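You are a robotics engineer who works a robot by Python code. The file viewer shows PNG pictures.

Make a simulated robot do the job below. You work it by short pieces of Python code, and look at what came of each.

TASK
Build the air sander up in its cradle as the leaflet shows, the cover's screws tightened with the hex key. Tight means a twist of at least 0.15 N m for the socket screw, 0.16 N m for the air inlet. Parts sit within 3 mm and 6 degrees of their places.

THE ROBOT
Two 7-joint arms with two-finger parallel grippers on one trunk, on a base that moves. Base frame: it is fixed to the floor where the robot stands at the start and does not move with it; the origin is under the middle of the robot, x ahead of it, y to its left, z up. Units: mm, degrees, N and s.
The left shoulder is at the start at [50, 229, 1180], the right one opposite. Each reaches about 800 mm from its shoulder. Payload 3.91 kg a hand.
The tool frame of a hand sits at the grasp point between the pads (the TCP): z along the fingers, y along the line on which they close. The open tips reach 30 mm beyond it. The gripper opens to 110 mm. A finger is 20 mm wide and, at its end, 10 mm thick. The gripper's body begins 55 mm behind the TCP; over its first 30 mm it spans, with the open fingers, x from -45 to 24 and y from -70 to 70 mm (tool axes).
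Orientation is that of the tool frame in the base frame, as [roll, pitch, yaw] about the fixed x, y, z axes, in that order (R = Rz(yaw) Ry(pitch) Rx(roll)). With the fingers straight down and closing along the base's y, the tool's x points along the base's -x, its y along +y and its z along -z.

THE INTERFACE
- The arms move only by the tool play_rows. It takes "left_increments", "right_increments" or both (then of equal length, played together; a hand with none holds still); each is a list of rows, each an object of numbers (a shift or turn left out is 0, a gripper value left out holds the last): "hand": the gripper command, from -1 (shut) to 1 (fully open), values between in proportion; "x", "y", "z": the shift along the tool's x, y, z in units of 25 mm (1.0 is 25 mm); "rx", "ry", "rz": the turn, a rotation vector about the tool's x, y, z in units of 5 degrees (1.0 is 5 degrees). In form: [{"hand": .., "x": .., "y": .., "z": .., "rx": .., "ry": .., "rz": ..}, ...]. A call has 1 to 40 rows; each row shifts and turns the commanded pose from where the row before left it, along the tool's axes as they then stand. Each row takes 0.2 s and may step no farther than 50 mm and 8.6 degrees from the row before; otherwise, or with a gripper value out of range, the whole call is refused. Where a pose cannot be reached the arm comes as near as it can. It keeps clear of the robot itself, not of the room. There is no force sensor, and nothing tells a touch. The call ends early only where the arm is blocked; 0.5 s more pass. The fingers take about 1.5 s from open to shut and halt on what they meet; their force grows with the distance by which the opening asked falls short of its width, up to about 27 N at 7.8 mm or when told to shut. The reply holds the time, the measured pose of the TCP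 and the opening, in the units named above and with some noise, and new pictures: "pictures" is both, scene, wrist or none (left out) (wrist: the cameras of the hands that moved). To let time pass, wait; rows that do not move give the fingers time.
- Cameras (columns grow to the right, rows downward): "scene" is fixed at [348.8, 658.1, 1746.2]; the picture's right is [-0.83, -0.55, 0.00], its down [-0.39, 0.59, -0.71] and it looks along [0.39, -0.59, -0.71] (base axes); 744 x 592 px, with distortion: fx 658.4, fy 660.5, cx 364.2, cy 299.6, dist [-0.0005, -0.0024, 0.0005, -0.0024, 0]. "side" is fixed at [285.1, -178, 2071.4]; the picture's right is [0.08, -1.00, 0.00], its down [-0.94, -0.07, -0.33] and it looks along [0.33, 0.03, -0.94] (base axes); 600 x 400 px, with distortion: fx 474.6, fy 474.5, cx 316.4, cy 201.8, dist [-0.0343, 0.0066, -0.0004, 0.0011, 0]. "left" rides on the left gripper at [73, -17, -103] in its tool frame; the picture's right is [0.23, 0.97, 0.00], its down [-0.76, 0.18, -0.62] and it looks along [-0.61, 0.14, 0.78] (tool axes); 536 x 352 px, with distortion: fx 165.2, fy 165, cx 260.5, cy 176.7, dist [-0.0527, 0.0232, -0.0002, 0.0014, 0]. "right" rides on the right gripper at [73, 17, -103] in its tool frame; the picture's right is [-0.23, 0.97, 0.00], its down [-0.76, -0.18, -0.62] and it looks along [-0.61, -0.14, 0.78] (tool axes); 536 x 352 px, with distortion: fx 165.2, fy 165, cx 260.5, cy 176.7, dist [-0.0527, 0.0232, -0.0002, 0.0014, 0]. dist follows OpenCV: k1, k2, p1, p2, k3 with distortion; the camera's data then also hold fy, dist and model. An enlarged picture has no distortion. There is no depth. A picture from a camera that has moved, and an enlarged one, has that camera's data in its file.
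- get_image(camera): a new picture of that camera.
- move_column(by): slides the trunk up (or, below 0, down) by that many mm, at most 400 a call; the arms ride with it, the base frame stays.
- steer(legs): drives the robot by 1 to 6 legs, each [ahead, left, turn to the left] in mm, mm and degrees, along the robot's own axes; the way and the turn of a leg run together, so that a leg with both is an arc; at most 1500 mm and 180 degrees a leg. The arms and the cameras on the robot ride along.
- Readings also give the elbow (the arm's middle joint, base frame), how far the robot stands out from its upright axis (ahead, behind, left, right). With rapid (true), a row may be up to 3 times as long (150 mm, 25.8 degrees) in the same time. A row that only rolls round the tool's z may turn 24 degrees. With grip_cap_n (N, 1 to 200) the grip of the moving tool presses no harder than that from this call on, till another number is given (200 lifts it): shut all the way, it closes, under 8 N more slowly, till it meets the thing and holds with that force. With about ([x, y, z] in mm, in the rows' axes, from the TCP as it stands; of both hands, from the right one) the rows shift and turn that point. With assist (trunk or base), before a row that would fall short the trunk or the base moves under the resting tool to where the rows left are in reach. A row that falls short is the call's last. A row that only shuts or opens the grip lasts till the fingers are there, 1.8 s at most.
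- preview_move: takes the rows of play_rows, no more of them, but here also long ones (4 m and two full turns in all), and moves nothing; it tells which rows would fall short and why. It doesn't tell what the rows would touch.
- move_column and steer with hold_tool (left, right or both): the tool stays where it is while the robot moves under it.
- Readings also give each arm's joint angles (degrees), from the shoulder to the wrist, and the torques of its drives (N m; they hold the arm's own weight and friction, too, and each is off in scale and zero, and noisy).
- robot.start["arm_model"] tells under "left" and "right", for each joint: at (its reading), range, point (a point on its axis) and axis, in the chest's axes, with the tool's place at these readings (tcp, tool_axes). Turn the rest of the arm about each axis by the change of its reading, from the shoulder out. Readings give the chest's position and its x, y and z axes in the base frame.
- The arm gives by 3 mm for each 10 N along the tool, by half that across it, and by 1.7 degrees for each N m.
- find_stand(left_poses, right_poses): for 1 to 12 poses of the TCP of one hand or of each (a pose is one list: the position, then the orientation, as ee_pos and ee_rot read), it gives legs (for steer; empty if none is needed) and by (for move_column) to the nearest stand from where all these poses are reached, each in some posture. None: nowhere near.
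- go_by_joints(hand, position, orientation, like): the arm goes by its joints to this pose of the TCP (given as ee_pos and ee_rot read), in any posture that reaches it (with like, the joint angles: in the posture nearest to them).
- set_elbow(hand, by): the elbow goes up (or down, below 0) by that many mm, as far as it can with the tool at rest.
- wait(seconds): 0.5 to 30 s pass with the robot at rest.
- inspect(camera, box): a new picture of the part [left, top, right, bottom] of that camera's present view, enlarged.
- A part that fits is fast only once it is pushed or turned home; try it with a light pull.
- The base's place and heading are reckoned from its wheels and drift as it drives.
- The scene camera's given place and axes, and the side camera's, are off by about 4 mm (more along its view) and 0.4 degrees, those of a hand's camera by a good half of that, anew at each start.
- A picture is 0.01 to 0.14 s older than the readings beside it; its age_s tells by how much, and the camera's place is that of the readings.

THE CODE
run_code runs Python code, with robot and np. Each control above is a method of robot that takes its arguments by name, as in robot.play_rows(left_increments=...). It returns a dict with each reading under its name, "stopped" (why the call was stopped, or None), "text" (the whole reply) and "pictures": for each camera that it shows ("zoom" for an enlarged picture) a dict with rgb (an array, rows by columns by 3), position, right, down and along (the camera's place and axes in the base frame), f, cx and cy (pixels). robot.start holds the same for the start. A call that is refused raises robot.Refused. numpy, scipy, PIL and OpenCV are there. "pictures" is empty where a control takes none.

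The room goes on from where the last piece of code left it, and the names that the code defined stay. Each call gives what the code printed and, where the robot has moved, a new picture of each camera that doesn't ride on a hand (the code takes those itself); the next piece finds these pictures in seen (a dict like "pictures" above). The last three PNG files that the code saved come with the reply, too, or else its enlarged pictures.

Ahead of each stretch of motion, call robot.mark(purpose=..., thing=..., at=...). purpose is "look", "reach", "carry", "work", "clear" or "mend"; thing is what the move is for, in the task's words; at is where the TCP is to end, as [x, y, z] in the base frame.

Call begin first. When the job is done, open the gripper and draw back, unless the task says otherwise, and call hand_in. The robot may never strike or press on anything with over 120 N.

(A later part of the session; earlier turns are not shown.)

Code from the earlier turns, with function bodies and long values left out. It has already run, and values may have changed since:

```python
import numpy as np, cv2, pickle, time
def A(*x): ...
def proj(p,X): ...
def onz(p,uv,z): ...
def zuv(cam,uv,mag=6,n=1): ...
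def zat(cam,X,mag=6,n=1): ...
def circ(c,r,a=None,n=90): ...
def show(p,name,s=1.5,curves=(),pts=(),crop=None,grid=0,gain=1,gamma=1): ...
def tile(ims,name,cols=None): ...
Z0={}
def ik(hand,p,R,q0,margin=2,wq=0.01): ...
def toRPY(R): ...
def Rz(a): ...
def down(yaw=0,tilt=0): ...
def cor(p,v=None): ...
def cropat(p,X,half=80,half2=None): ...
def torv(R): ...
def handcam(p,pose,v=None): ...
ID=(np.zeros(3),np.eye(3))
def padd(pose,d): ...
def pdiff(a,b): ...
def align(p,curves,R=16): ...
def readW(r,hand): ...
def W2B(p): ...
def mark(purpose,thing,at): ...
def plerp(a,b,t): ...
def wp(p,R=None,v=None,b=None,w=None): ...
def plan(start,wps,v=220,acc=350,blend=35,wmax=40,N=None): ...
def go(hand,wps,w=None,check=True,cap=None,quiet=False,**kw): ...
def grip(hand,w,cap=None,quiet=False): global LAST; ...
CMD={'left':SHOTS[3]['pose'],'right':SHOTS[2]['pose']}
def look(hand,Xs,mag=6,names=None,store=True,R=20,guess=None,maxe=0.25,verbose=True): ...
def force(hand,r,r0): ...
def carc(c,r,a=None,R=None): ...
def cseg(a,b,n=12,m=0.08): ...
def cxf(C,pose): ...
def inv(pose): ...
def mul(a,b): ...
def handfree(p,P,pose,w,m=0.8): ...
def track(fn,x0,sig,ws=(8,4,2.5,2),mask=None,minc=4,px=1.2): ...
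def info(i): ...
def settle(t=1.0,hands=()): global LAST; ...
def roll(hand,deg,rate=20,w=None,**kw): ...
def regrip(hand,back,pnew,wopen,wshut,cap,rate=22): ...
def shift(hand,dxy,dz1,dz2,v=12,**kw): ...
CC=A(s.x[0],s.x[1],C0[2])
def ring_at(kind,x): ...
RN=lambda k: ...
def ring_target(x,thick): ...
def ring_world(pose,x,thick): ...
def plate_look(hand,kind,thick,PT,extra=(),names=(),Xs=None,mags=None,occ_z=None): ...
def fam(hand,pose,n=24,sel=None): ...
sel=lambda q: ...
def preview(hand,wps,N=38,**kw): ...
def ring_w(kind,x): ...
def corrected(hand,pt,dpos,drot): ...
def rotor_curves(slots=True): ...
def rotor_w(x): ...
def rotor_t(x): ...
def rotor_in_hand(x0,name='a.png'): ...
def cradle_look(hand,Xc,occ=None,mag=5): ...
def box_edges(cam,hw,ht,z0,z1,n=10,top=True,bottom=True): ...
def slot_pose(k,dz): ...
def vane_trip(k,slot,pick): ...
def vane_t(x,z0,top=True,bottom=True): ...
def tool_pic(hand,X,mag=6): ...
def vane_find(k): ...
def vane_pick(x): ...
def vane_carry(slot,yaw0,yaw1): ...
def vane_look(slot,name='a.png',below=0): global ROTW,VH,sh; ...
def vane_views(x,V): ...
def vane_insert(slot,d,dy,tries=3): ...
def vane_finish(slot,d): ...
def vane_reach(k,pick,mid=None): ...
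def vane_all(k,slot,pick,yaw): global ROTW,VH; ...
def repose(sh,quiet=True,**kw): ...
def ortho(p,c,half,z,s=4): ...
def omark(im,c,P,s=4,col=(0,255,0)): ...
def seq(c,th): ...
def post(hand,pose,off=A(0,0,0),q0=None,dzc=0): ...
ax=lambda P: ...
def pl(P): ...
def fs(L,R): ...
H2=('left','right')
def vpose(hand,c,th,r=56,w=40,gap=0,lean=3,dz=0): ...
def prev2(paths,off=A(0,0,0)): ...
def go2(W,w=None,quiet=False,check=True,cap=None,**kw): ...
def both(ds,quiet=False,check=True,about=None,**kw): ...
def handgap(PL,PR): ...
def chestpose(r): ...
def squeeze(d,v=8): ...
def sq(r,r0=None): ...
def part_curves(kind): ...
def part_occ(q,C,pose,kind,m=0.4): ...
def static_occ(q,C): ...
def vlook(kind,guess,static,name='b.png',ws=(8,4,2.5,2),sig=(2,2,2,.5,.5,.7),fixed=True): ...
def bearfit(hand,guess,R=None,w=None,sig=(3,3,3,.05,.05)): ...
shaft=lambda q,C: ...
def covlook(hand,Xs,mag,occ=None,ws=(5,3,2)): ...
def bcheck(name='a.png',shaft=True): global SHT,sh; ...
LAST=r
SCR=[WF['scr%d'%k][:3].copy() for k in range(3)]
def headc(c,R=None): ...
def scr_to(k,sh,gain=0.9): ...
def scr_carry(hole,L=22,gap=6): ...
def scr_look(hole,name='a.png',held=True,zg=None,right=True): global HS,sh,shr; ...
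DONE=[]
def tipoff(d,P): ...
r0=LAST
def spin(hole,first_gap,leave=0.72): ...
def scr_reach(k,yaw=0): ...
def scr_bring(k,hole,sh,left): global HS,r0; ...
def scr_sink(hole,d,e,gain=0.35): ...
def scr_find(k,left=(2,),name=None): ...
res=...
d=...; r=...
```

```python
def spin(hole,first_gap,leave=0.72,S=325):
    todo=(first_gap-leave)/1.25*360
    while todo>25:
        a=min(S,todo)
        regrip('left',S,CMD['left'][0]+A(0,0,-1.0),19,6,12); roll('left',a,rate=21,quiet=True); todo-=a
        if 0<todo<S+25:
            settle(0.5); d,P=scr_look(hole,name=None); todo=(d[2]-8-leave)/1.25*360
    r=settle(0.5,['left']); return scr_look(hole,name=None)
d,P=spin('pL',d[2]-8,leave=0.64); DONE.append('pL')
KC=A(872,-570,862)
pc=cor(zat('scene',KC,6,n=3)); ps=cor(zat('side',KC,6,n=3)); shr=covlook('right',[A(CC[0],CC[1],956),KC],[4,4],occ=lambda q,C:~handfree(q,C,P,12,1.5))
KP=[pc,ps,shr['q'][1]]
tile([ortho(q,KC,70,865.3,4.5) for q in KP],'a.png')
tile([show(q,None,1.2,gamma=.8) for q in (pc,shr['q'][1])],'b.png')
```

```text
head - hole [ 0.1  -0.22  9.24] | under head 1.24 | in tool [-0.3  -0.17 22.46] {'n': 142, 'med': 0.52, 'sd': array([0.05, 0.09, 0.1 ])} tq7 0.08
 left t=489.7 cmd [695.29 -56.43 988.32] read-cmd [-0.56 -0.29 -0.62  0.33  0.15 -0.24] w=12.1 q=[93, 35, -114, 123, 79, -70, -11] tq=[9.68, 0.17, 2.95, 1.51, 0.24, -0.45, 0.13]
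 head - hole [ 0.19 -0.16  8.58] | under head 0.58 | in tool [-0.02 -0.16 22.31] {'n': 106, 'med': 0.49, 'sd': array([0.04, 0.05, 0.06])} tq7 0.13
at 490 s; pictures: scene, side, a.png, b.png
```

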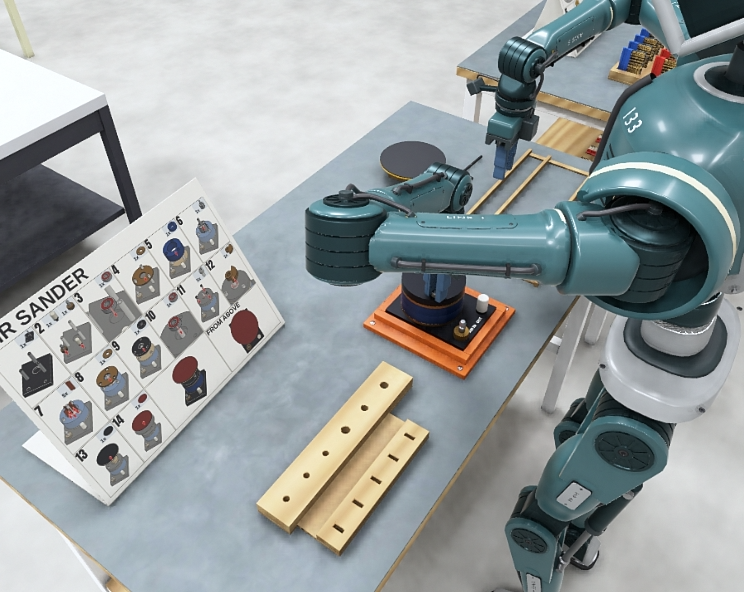

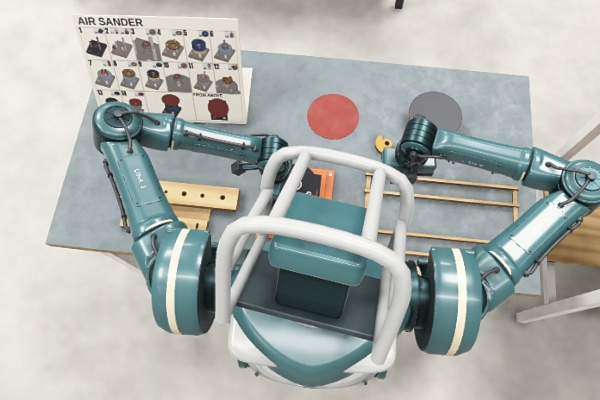

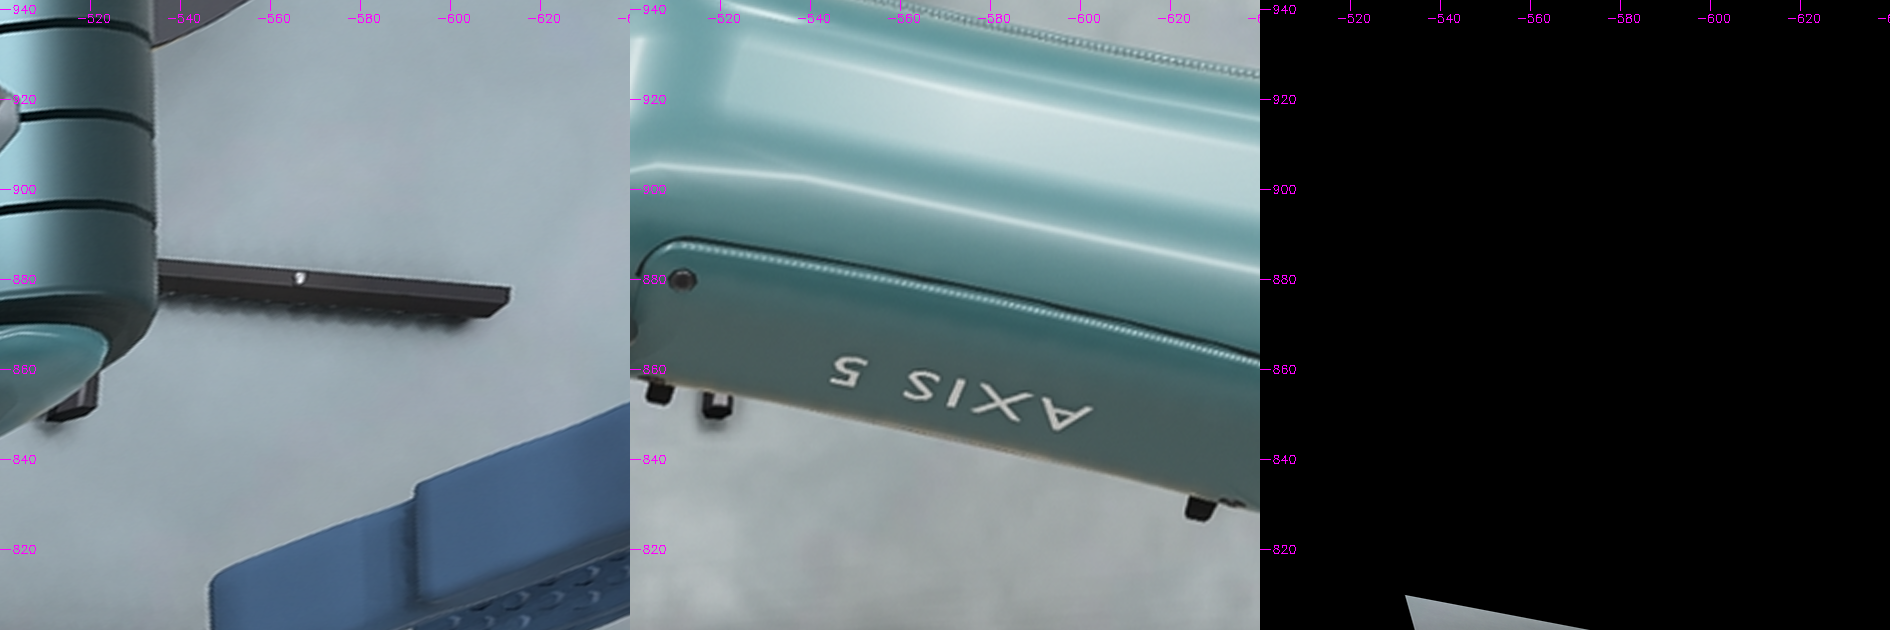

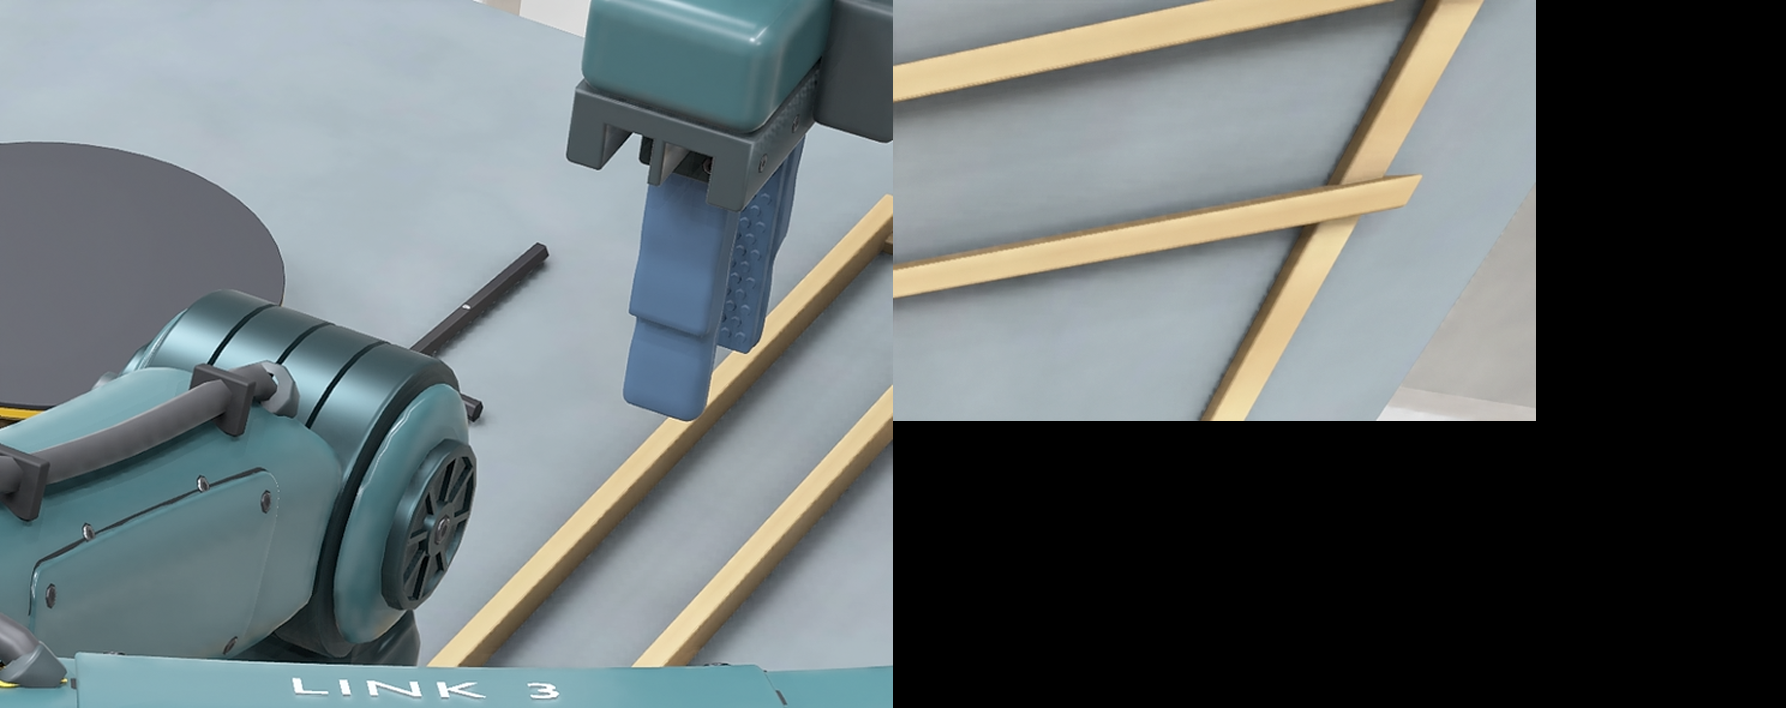

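```python
print(type(Z0['key']), [type(v) for v in (Z0['key'].values() if isinstance(Z0['key'],dict) else Z0['key'])])
K0=[cor(p) for p in (Z0['key'].values() if isinstance(Z0['key'],dict) else Z0['key'])]
tile([ortho(q,KC+A(0,5,0),62,865.3,7) for q in K0],'a.png')
tile([show(q,None,3,crop=cropat(q,KC,150,125),gamma=.6) for q in K0],'b.png')
```

```text
<class 'tuple'> [<class 'dict'>, <class 'dict'>]
at 490 s; pictures: a.png, b.png
```

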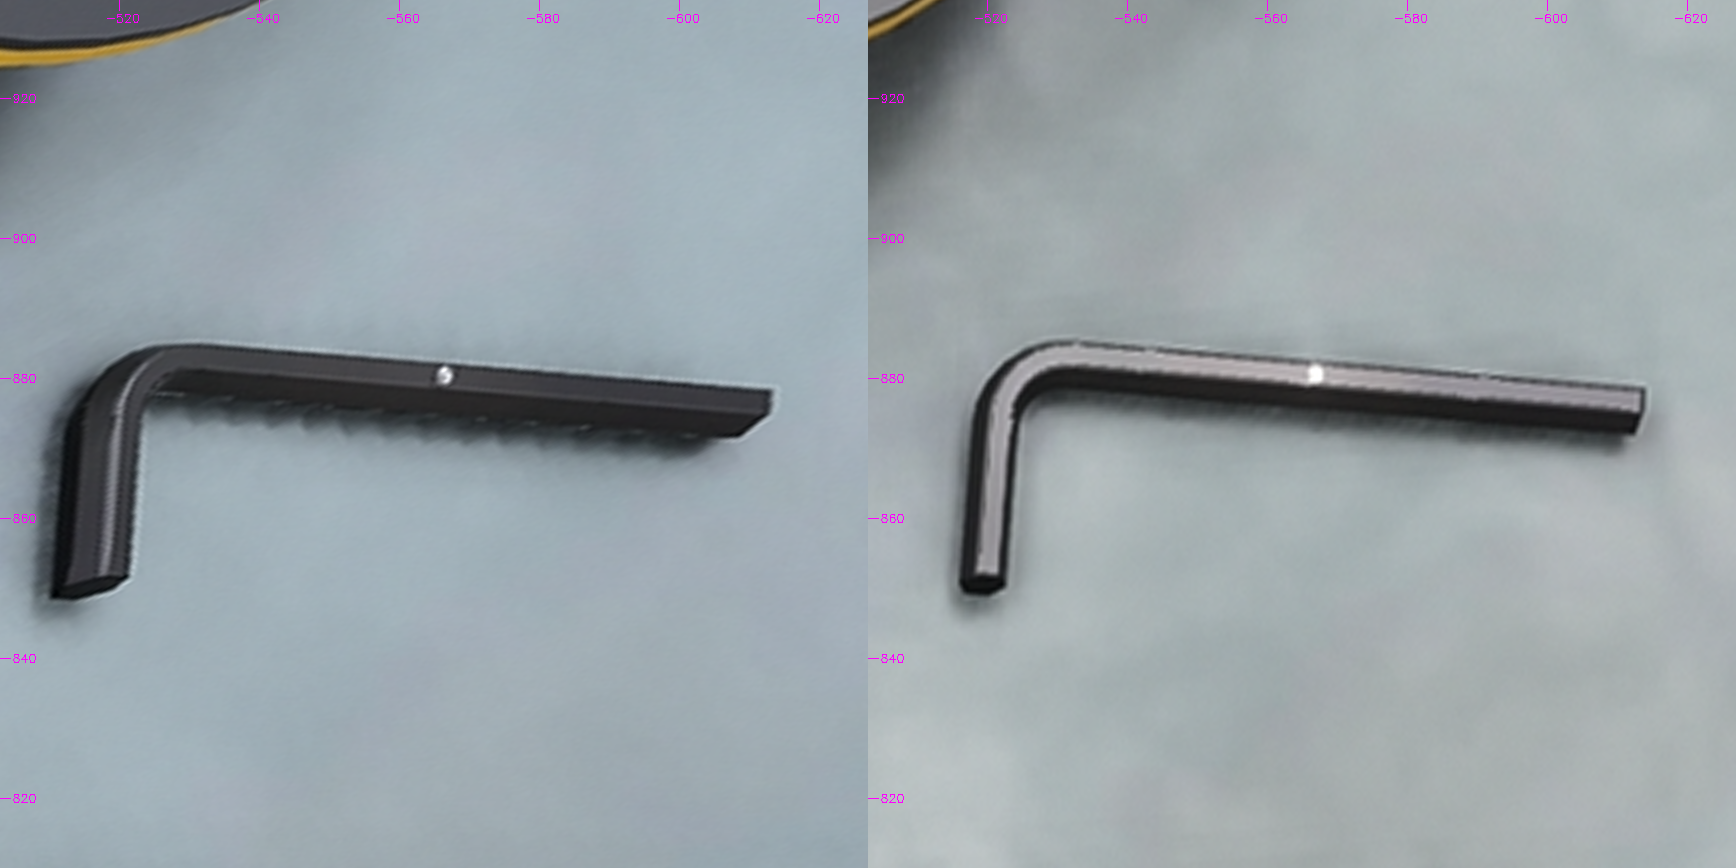

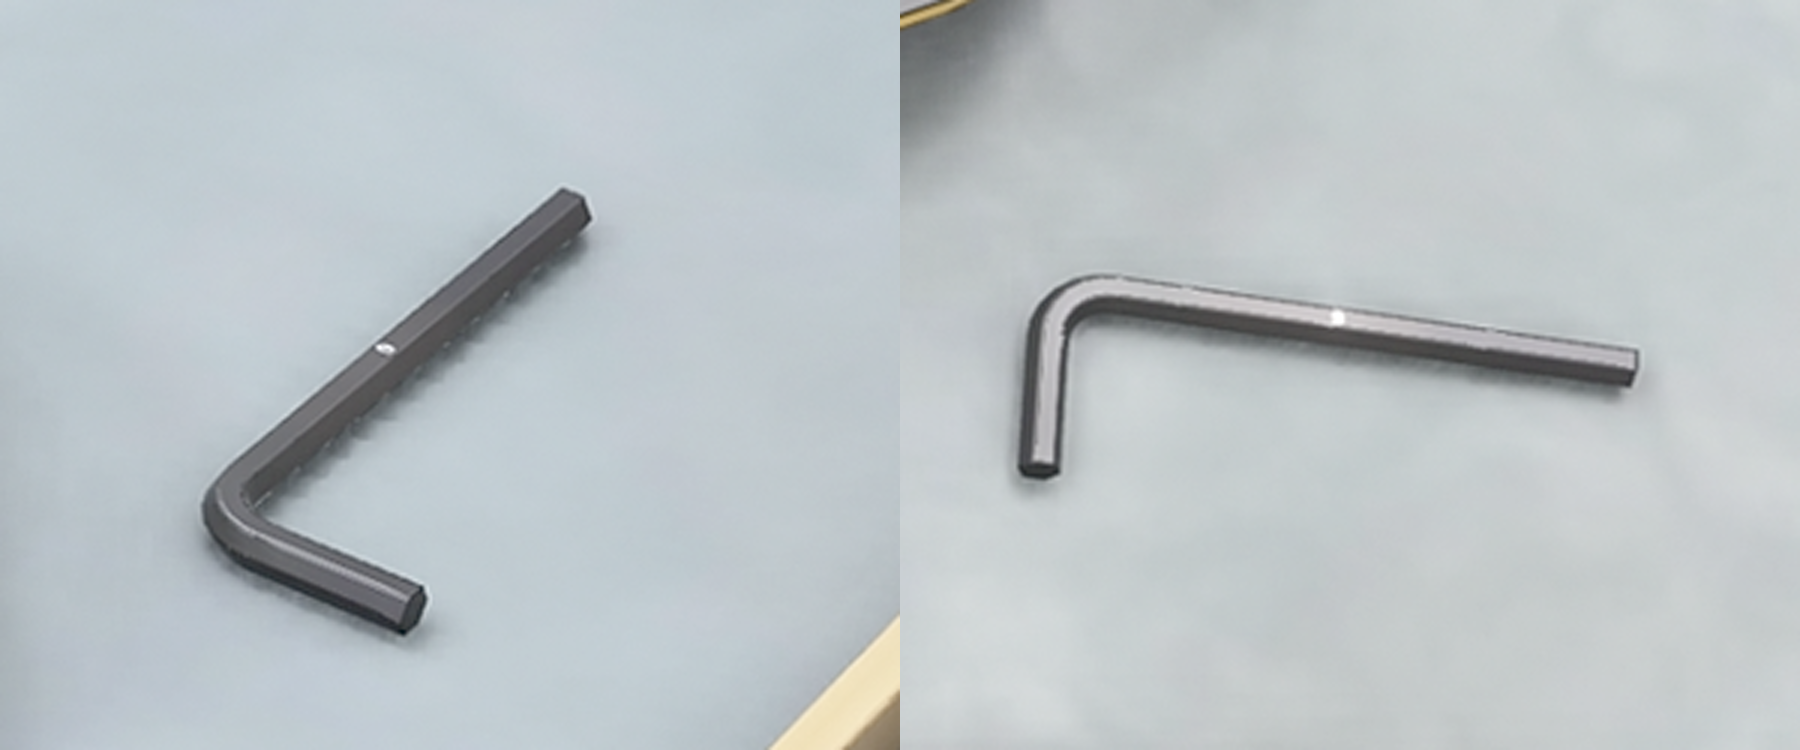

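```python
lib15='''
KL,KS,KR,KA=92.0,32.0,9.5,3.0
def key_sections(L=None,S=None,Rb=None):
    L=L or KL; S=S or KS; Rb=Rb or KR; C=[];T=[]
    for x in np.linspace(L-1,Rb+1,40): C.append((x,0,0)); T.append((-1,0,0))
    for a in np.radians(np.linspace(5,85,9)): C.append((Rb-Rb*np.sin(a),Rb-Rb*np.cos(a),0)); T.append((-np.cos(a),np.sin(a),0))
    for y in np.linspace(Rb+.5,S-.8,22): C.append((0,y,0)); T.append((0,1,0))
    return np.array(C,float),np.array(T,float)
def hexv(c,t,af=None):
    af=af or KA; n=np.cross(A(0,0,1),t); r=af/np.cos(np.pi/6); a=np.radians(np.arange(0,360,60))
    return np.array(c)+r*(np.cos(a)[:,None]*n+np.sin(a)[:,None]*A(0,0,1))
def key_outline(q,pose,L=None,S=None,Rb=None,af=None):
    """outline of the key as camera q sees it, in the key's own axes"""
    o=pose[1].T@(q['position']-pose[0]); C,T=key_sections(L,S,Rb); out=[]
    for c,t in zip(C,T):
        V=hexv(c,t,af); m=np.cross(t,c-o); s=((V-o)/np.linalg.norm(V-o,axis=1)[:,None])@m
        out+=[np.r_[V[s.argmax()],t],np.r_[V[s.argmin()],t]]
    for c,t in ((A(L or KL,0,0),A(1,0,0)),(A(0,S or KS,0),A(0,1,0))):
        V=hexv(c,t,af); capvis=(o-c)@t>0
        for i in range(6):
            a,b=V[i],V[(i+1)%6]; m=(a+b)/2
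            if ((o-m)@(m-c)>0)!=capvis: out+=list(cseg(a,b,4,.2))
    return np.array(out)
'''
open('lib15.py','w').write(lib15); exec(lib15)
KEY0=(A(883.65,-521.7,862.3),down(-274.3))
for it in range(2):
    O=[key_outline(q,KEY0) for q in K0]
    x,i=track(lambda x:[(q,cxf(o,padd(KEY0,x))) for q,o in zip(K0,O)],np.zeros(6),[1,1,.2,.05,.05,.5],ws=(4,3,2)); KEY0=padd(KEY0,x); print(x,info(i))
print(KEY0[0],toRPY(KEY0[1]))
tile([show(q,None,3,crop=cropat(q,KC,150,125),gamma=.6,curves=[cxf(o,KEY0)[:,:3]]) for q,o in zip(K0,O)],'b.png')
KT=A(-76,0,27.7)  # key's corner in the right tool
GK=(KEY0[0]-KEY0[1]@KT,KEY0[1]); print(GK[0])
def hov_pose(c,az):
    z=Rz(az)@A(1,0,0); y=A(0,0,-1); R=np.stack([np.cross(y,z),y,z],1); return np.array(c)-R@KT,R
KLT=A(0,0,17)   # key's corner in the left tool
for az in (0,15,30):
    c=A(850,-190,1040); HR=hov_pose(c,az); RL=down(-90+az); HL=(c-RL@KLT,RL)
    L=[(GK[0]+A(0,0,90),GK[1]),GK,(GK[0]+A(0,0,120),GK[1]),HR]
    print(az,prev2({'right':L}),prev2({'left':[(CMD['left'][0]+A(0,0,70),CMD['left'][1]),(HL[0]+A(0,0,50),RL),HL]}),round(handgap(HL,HR)))
    q=np.array(post('right',GK,q0=np.array([85,50,-95,70,-90,75,120])),float); ch=np.array(LAST['chest position']); qs=[q.round().astype(int).tolist()]
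    for t in np.linspace(0,1,9):
        Pq=plerp(L[2],HR,t); q,e=ik('right',W2B(Pq[0])-ch,Pq[1],q); qs.append(q.round().astype(int).tolist())
    print(qs[::3])
```

```text
[ 0.15 -0.95 -0.25  0.01 -0.   -0.04] {'n': 286, 'good': 250, 'med': 0.22, 'sd': array([0.1 , 0.1 , 0.11, 0.05, 0.05, 0.1 ])}
[ 0.06 -0.07 -0.09  0.01 -0.    0.  ] {'n': 288, 'good': 252, 'med': 0.18, 'sd': array([0.1 , 0.1 , 0.1 , 0.05, 0.05, 0.1 ])}
[ 883.85 -522.72  861.95] [-180.      0.03  -94.33]
[ 878.11 -598.52  889.62]
0 right hand would fall short: row 4 (row 4: joint 5, 7 at its end (1 is at the shoulder); short by 148.0 mm and 39.0 degrees; another posture of the arm reaches the last pose; with assist the robot looks for a place from which the rows are in reach) every row is in reach 31
[[71, 51, -99, 61, -89, 64, 105], [81, 67, -95, 104, -113, 61, 137], [60, 60, -82, 125, -162, 67, 170], [73, 40, -90, 126, -162, 81, 170]]
15 right hand would fall short: row 4 (row 4: joint 5 at its end (1 is at the shoulder); short by 129.0 mm and 35.0 degrees; another posture of the arm reaches the last pose; with assist the robot looks for a place from which the rows are in reach) every row is in reach 31
[[71, 51, -99, 61, -89, 64, 105], [81, 68, -95, 102, -108, 58, 130], [7, 35, -17, 123, -162, 62, 118], [-12, -13, -7, 116, -148, 21, 45]]
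30 every row is in reach every row is in reach 31
[[71, 51, -99, 61, -89, 64, 105], [81, 67, -94, 99, -103, 56, 123], [60, 66, -84, 118, -161, 34, 161], [3, 23, -25, 111, -162, 13, 94]]
at 490 s; pictures: scene, side, b.png
```

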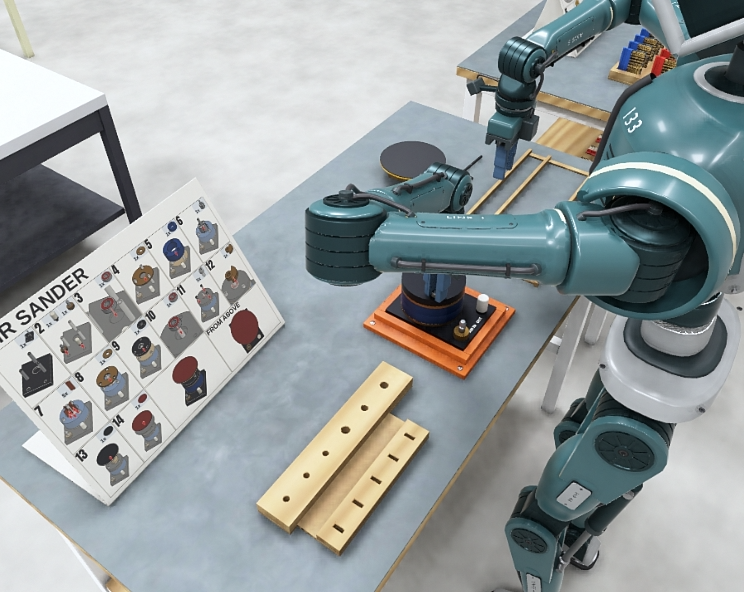

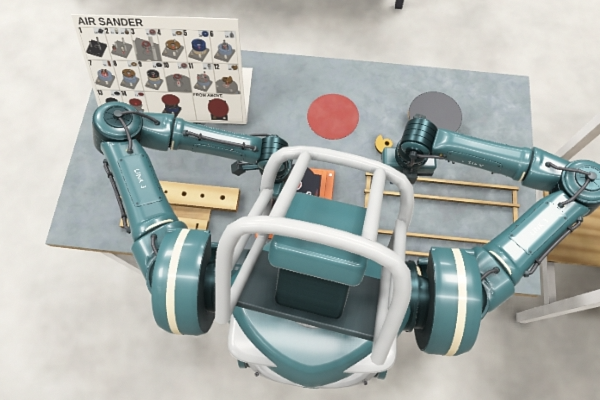

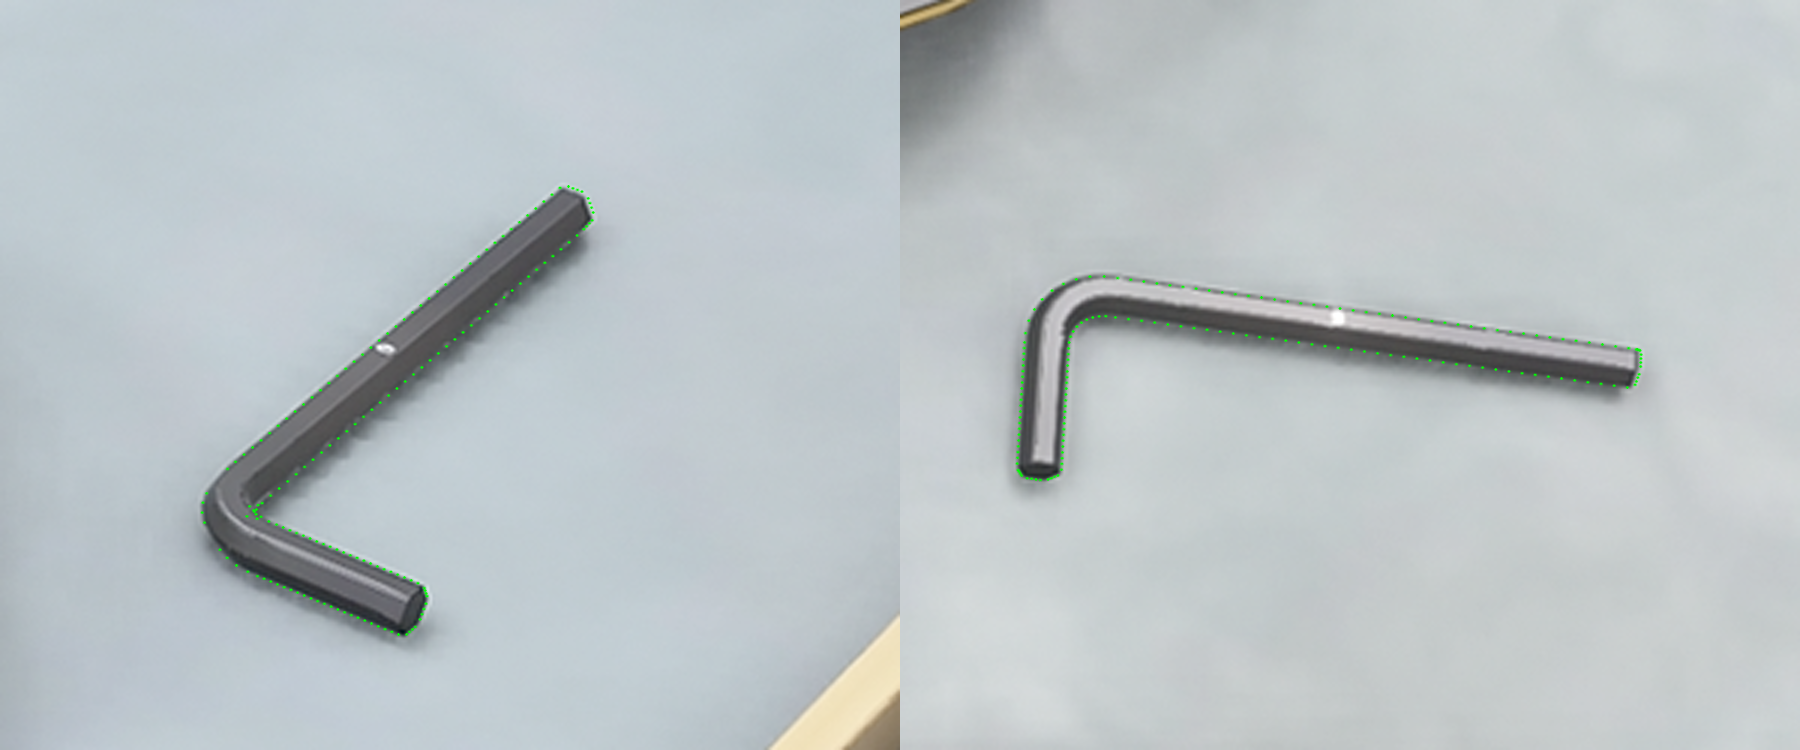

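```python
KL=91.3
for az,c in ((60,A(800,-220,1040)),(75,A(790,-220,1040)),(90,A(780,-220,1040)),(105,A(770,-220,1040))):
    HR=hov_pose(c,az); RL=down(-90+az); HL=(c-RL@KLT,RL)
    L=[(GK[0]+A(0,0,90),GK[1]),GK,(GK[0]+A(0,0,120),GK[1]),HR,(HR[0]-HR[1][:,2]*70,HR[1]),HR,(GK[0]+A(0,0,120),GK[1]),GK]
    print(az,prev2({'right':L}),prev2({'left':[(CMD['left'][0]+A(0,0,70),CMD['left'][1]),(HL[0]+A(0,0,50),RL),HL]}),round(handgap(HL,HR)))
    q=np.array(post('right',GK,q0=np.array([85,50,-95,70,-90,75,120])),float); ch=np.array(LAST['chest position']); qs=[]
    for t in np.linspace(0,1,10):
        Pq=plerp(L[2],HR,t); q,e=ik('right',W2B(Pq[0])-ch,Pq[1],q); qs.append(q.round().astype(int).tolist())
    print(qs[::3],post('left',HL))
```

```text
60 every row is in reach every row is in reach 31
[[84, 59, -96, 73, -90, 78, 109], [78, 71, -93, 100, -93, 46, 106], [63, 70, -88, 109, -83, 10, 78], [15, 40, -32, 99, -51, 30, 2]] [93, 5, -100, 83, 95, -80, 48]
75 every row is in reach every row is in reach 31
[[84, 59, -96, 73, -90, 78, 109], [76, 69, -91, 97, -84, 47, 95], [52, 66, -72, 101, -54, 25, 44], [30, 41, -46, 88, -35, 44, -7]] [94, 5, -101, 86, 94, -80, 65]
90 every row is in reach every row is in reach 31
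[[84, 59, -96, 73, -90, 78, 109], [75, 68, -89, 93, -76, 50, 86], [52, 61, -70, 93, -45, 39, 34], [42, 36, -55, 75, -32, 61, -9]] [94, 5, -101, 88, 94, -80, 82]
105 every row is in reach every row is in reach 31
[[84, 59, -96, 73, -90, 78, 109], [74, 66, -87, 90, -70, 54, 79], [54, 56, -70, 86, -42, 52, 28], [50, 28, -61, 61, -32, 79, -11]] [94, 6, -101, 90, 94, -80, 99]
at 490 s; pictures: scene, side
```

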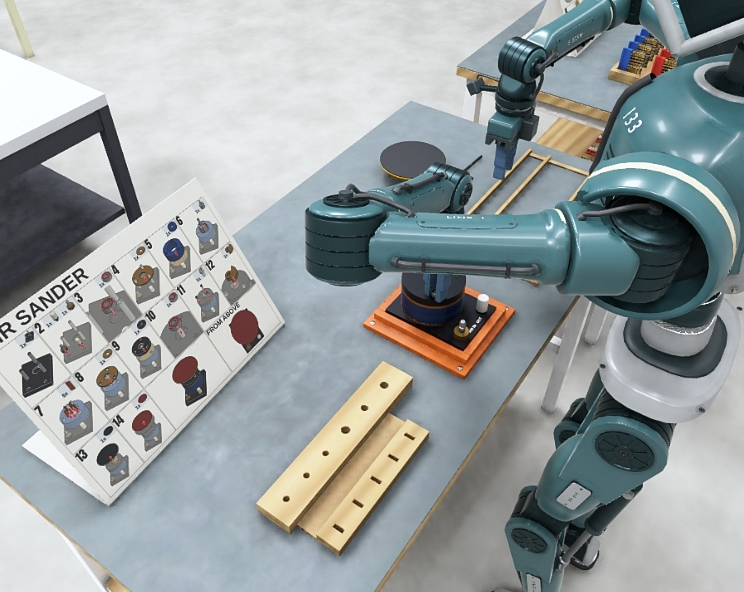

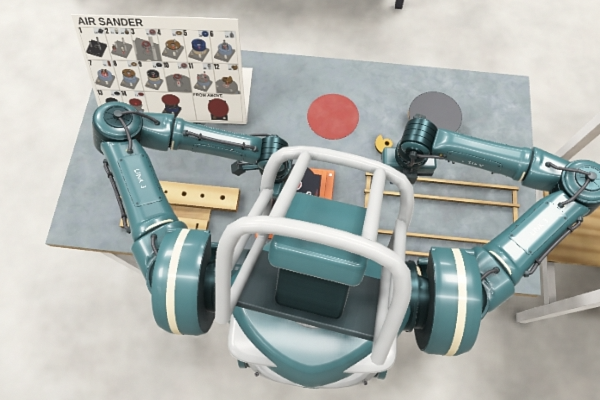

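```python
HC=A(780,-220,1040); HR=hov_pose(HC,90); RL=down(0); HL=(HC-RL@KLT,RL)
KEY0=(A(KEY0[0][0],KEY0[0][1],862.3),down(-274.33)); GK=(KEY0[0]-KEY0[1]@KT,KEY0[1])
mark('clear','socket screw',CMD['left'][0]+A(0,0,60)); grip('left',24,cap=200,quiet=True)
mark('reach','hex key',GK[0])
p,R=CMD['left']
W={'left':[wp(A(p[0],p[1],1050),R,v=90,b=30),wp(HL[0]+A(-25,55,60),RL,w=22)],
   'right':[wp(GK[0]+A(-8,10,130),GK[1],b=70,w=22),wp(GK[0]+A(0,0,30),GK[1],v=80,b=4),wp(GK[0]+A(0,0,11),GK[1],v=25)]}
r=go2(W,v=170,acc=200,quiet=True); r=settle(0.5,H2)
def key_in(hand,guess,sig,ws=(8,5,3,2),R=None,mags=(3.2,6),name='a.png',other=None):
    """the key's pose in a hand's tool axes, from that hand's camera"""
    w=LAST[hand+'_width']; base=robot.get_image(camera=hand)['pictures'][hand]; base['cam']=hand; b=handcam(base,ID)
    Xs=[guess[0]+guess[1]@A(45,8,0),guess[0]+guess[1]@A(6,14,0)]
    qs=[handcam(zuv(hand,proj(b,X)[0],m),ID) for X,m in zip(Xs,mags)]; G=guess; Os=[]
    for q in qs:
        o=key_outline(q,G); C=cxf(o,G); k=handfree(q,C,ID,w,1.0)
        if other is not None: k&=handfree(q,C,other[0],other[1],1.5)
        Os.append(o[k])
    x,i=track(lambda x:[(q,cxf(o,padd(G,x))) for q,o in zip(qs,Os) if len(o)],np.zeros(6),sig,ws); G=padd(G,x)
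    if name: tile([show(q,None,1.7,gamma=.7,curves=[cxf(o,G)[:,:3]] if len(o) else []) for q,o in zip(qs,Os)],name)
    print(' key in',hand,G[0],'turn',torv(G[1]@guess[1].T),info(i)); return G
KG=key_in('right',mul(inv(readW(r,'right')),KEY0),[2,2,1.5,.15,.15,.6])
```

```text
left t=496.6 cmd [ 755. -165. 1117.] read-cmd [-0.29  0.2  -0.3   0.4   0.    0.11] w=22.0 q=[105, 16, -102, 102, 103, -80, 84] tq=[12.44, 0.33, 5.18, -1.15, 0.06, 0.0, 0.07]
 right t=496.6 cmd [ 878.12 -598.5   901.  ] read-cmd [ 0.83  0.47  0.1  -0.22 -0.28  0.44] w=21.9 q=[74, 52, -101, 62, -88, 64, 105] tq=[15.54, 2.17, 3.75, -1.63, 0.11, 0.28, -0.1]
 key in right [-75.4   -1.4   40.13] turn [-0.01 -0.02  0.16] {'n': 101, 'good': 101, 'med': 0.18, 'sd': array([0.48, 0.21, 1.16, 0.15, 0.15, 0.11])}
at 497 s; pictures: scene, side, a.png
```

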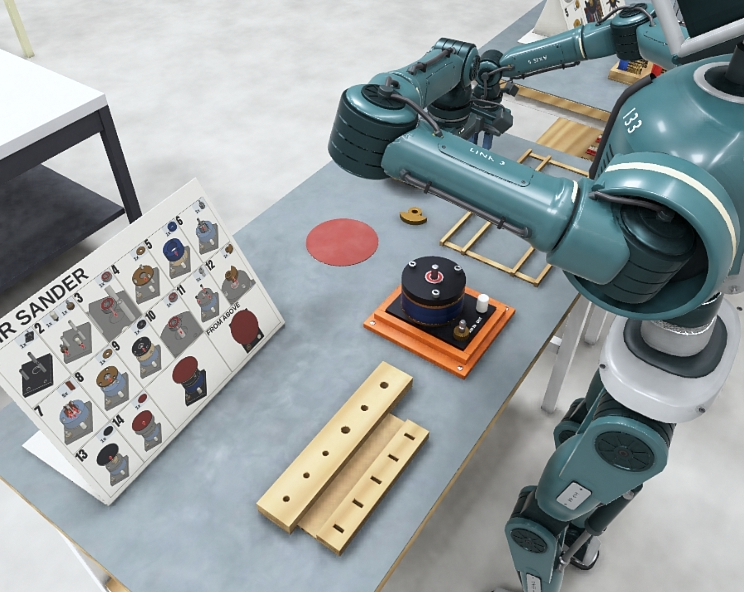

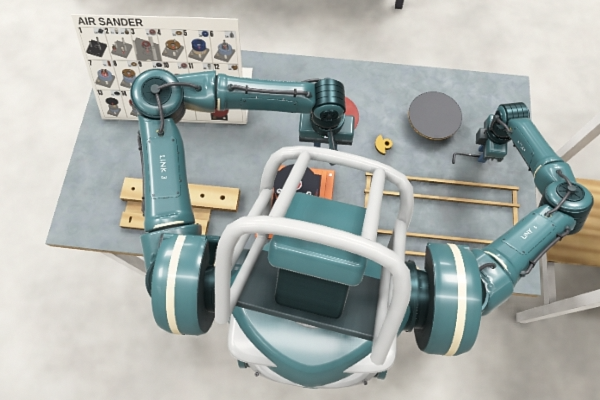

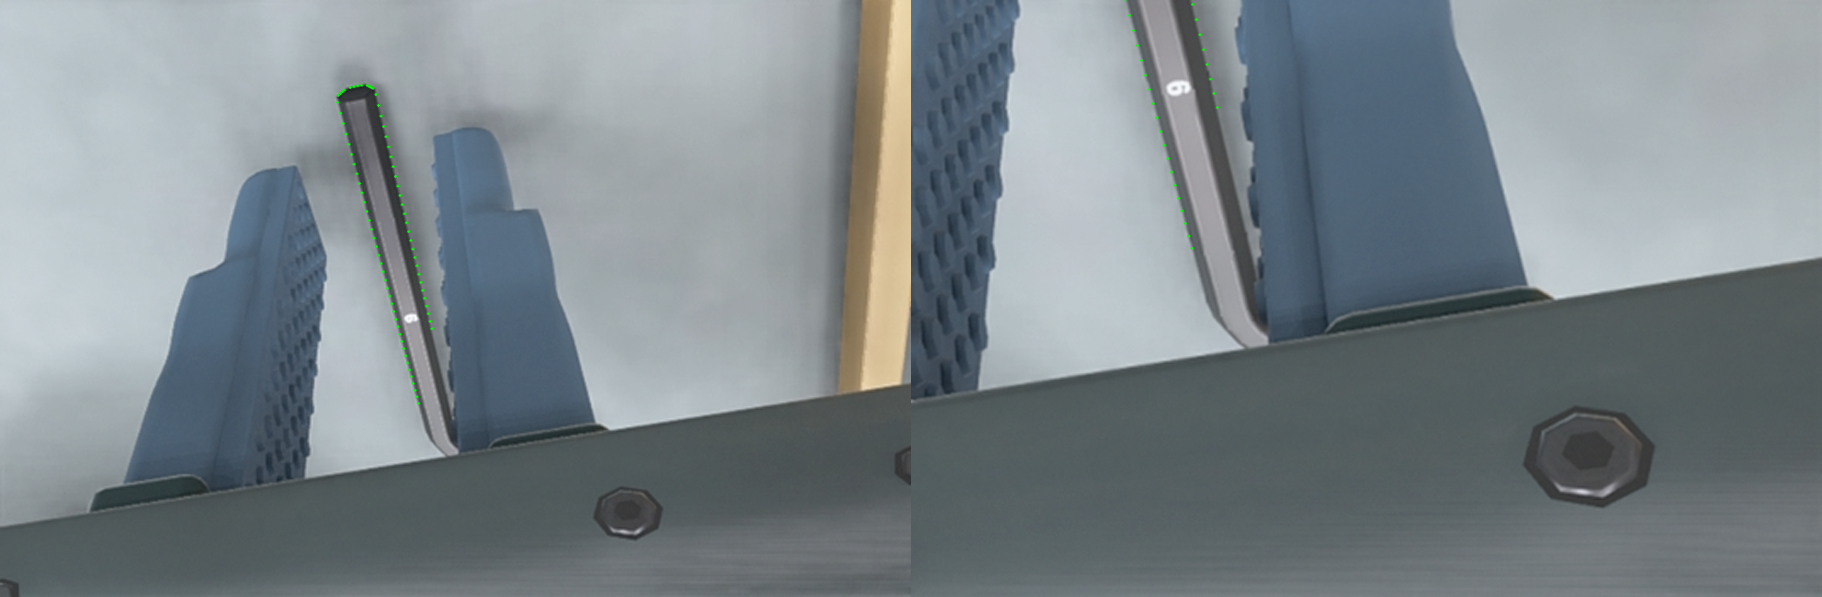

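```python
r0=LAST
r=shift('right',(0.6,0),3,11.4,v=12,quiet=True); r=settle(0.5); print(force('right',r,r0))
KG=key_in('right',(A(-75.7,0,28),np.eye(3)),[2,2,1.5,.15,.15,.6],name=None)
r=grip('right',0,cap=200)
KG=key_in('right',(A(-75.7,0,KG[0][2]),np.eye(3)),[1,.3,1,.15,.15,.6])
```

```text
[-0.32  0.09  2.78]
 key in right [-75.2   -0.92  30.24] turn [-0.01 -0.03  0.67] {'n': 98, 'good': 98, 'med': 0.21, 'sd': array([0.47, 0.19, 1.06, 0.15, 0.15, 0.12])}
 right t=499.1 cmd [ 878.72 -598.5   889.6 ] read-cmd [-0.67  1.16 -0.   -0.01 -0.1   0.34] w=5.8 q=[73, 50, -101, 60, -88, 63, 104] tq=[15.38, 1.23, 3.82, -2.07, -0.08, -0.33, -0.09]
 key in right [-75.26  -0.06  30.39] turn [-0.   -0.   -0.34] {'n': 16, 'good': 16, 'med': 0.05, 'sd': array([0.4 , 0.29, 0.91, 0.15, 0.15, 0.22])}
at 499 s; pictures: scene, side, a.png
```

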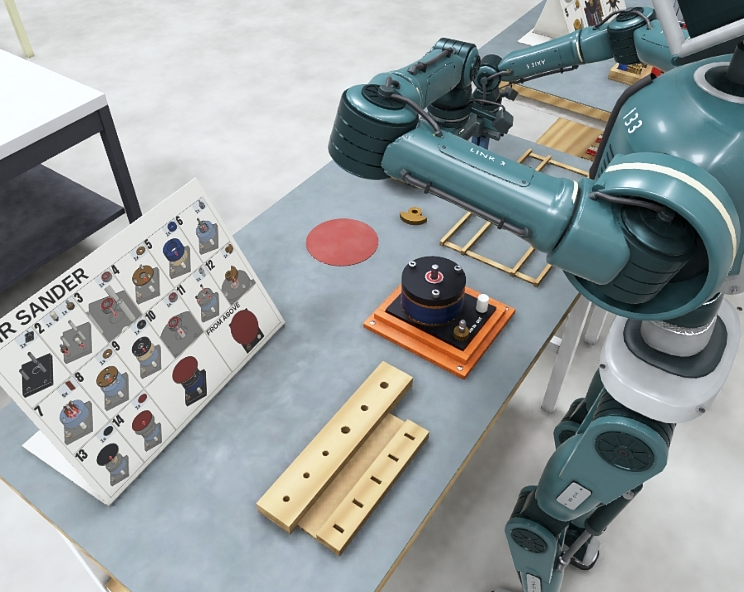

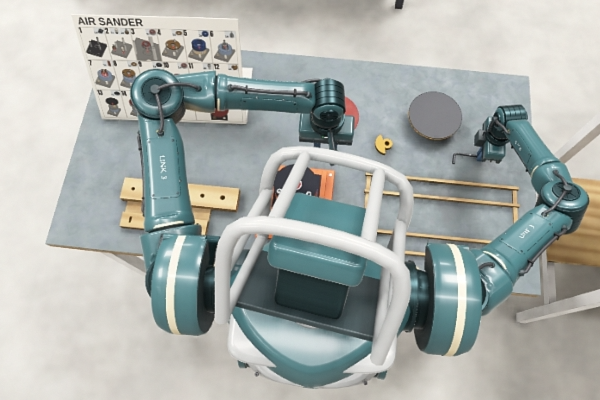

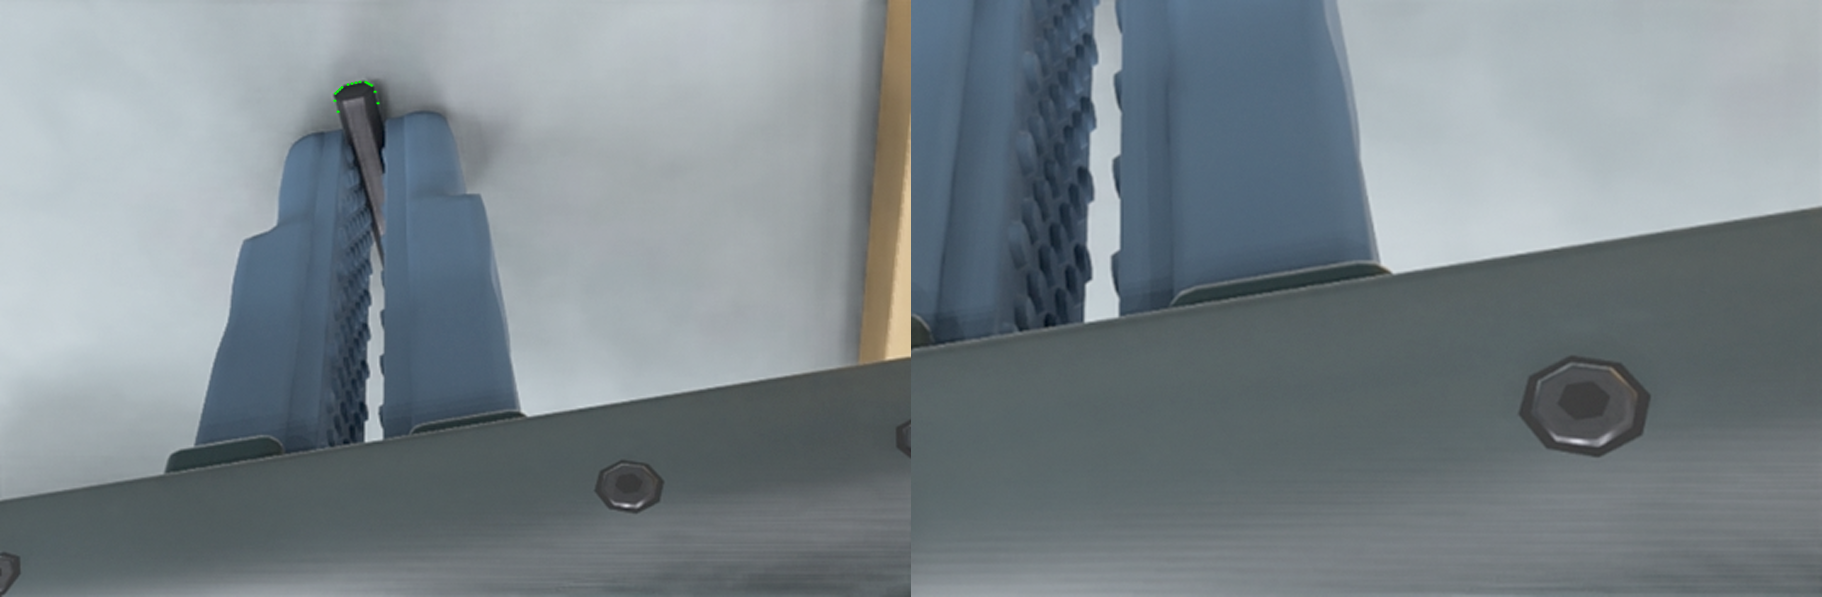

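```python
KT=A(-74.6,0,27.1); HR=hov_pose(HC,90); GKC=CMD['right']
mark('carry','hex key',HR[0])
p,R=CMD['right']
W=[wp(p+A(0,0,15),R,v=35,b=4),wp(p+A(-3,5,120),R,b=50),wp(HR[0]+A(0,-40,0),HR[1],b=25),wp(*HR,v=60)]
PP=plan(CMD['right'],W,v=170,acc=200)[0]; print(len(PP),min(handgap(CMD['left'],b) for b in PP),min((b[0]+b[1]@A(x,y,z))[2] for b in PP[8:] for x in(-24,24) for y in(-70,70) for z in(-55,-100)))
r=go('right',W,v=170,acc=200,quiet=True); r=settle(0.6,H2)
def relpose(): return mul(inv(readW(LAST,'left')),readW(LAST,'right'))
rel=relpose(); g=mul(rel,(KT,np.eye(3)))
KGL=key_in('left',g,[2,2,2,6,1,1],mags=(4,6),other=(rel,6),ws=(12,7,4,2)); print('guess',g[0])
pc=cor(zat('scene',HC+A(20,0,-10),6)); Kw=mul(readW(r,'left'),KGL); show(pc,'b.png',1.5,curves=[cxf(key_outline(pc,Kw),Kw)[:,:3]])
```

```text
26 104.92363889991618 970.0
 left t=505.3 cmd [ 755. -165. 1117.] read-cmd [-0.49  0.   -0.1   0.4   0.1   0.11] w=22.0 q=[106, 16, -102, 102, 103, -80, 84] tq=[12.41, 0.66, 5.15, -1.13, 0.05, 0.0, 0.06]
 right t=505.3 cmd [ 854.6 -247.1 1040. ] read-cmd [-2.24  0.23  1.5   0.   -0.1   0.31] w=5.8 q=[45, 38, -62, 76, -26, 59, -12] tq=[14.54, 2.72, 4.44, 1.72, 0.99, 0.55, -0.07]
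 key in left [-25.05 -57.13  79.29] turn [-0.27  0.8   0.12] {'n': 219, 'good': 219, 'med': 0.21, 'sd': array([0.6 , 0.22, 1.09, 0.19, 0.59, 0.14])}
guess [-23.12 -55.75  75.1 ]
at 505 s; pictures: scene, side, a.png, b.png
```

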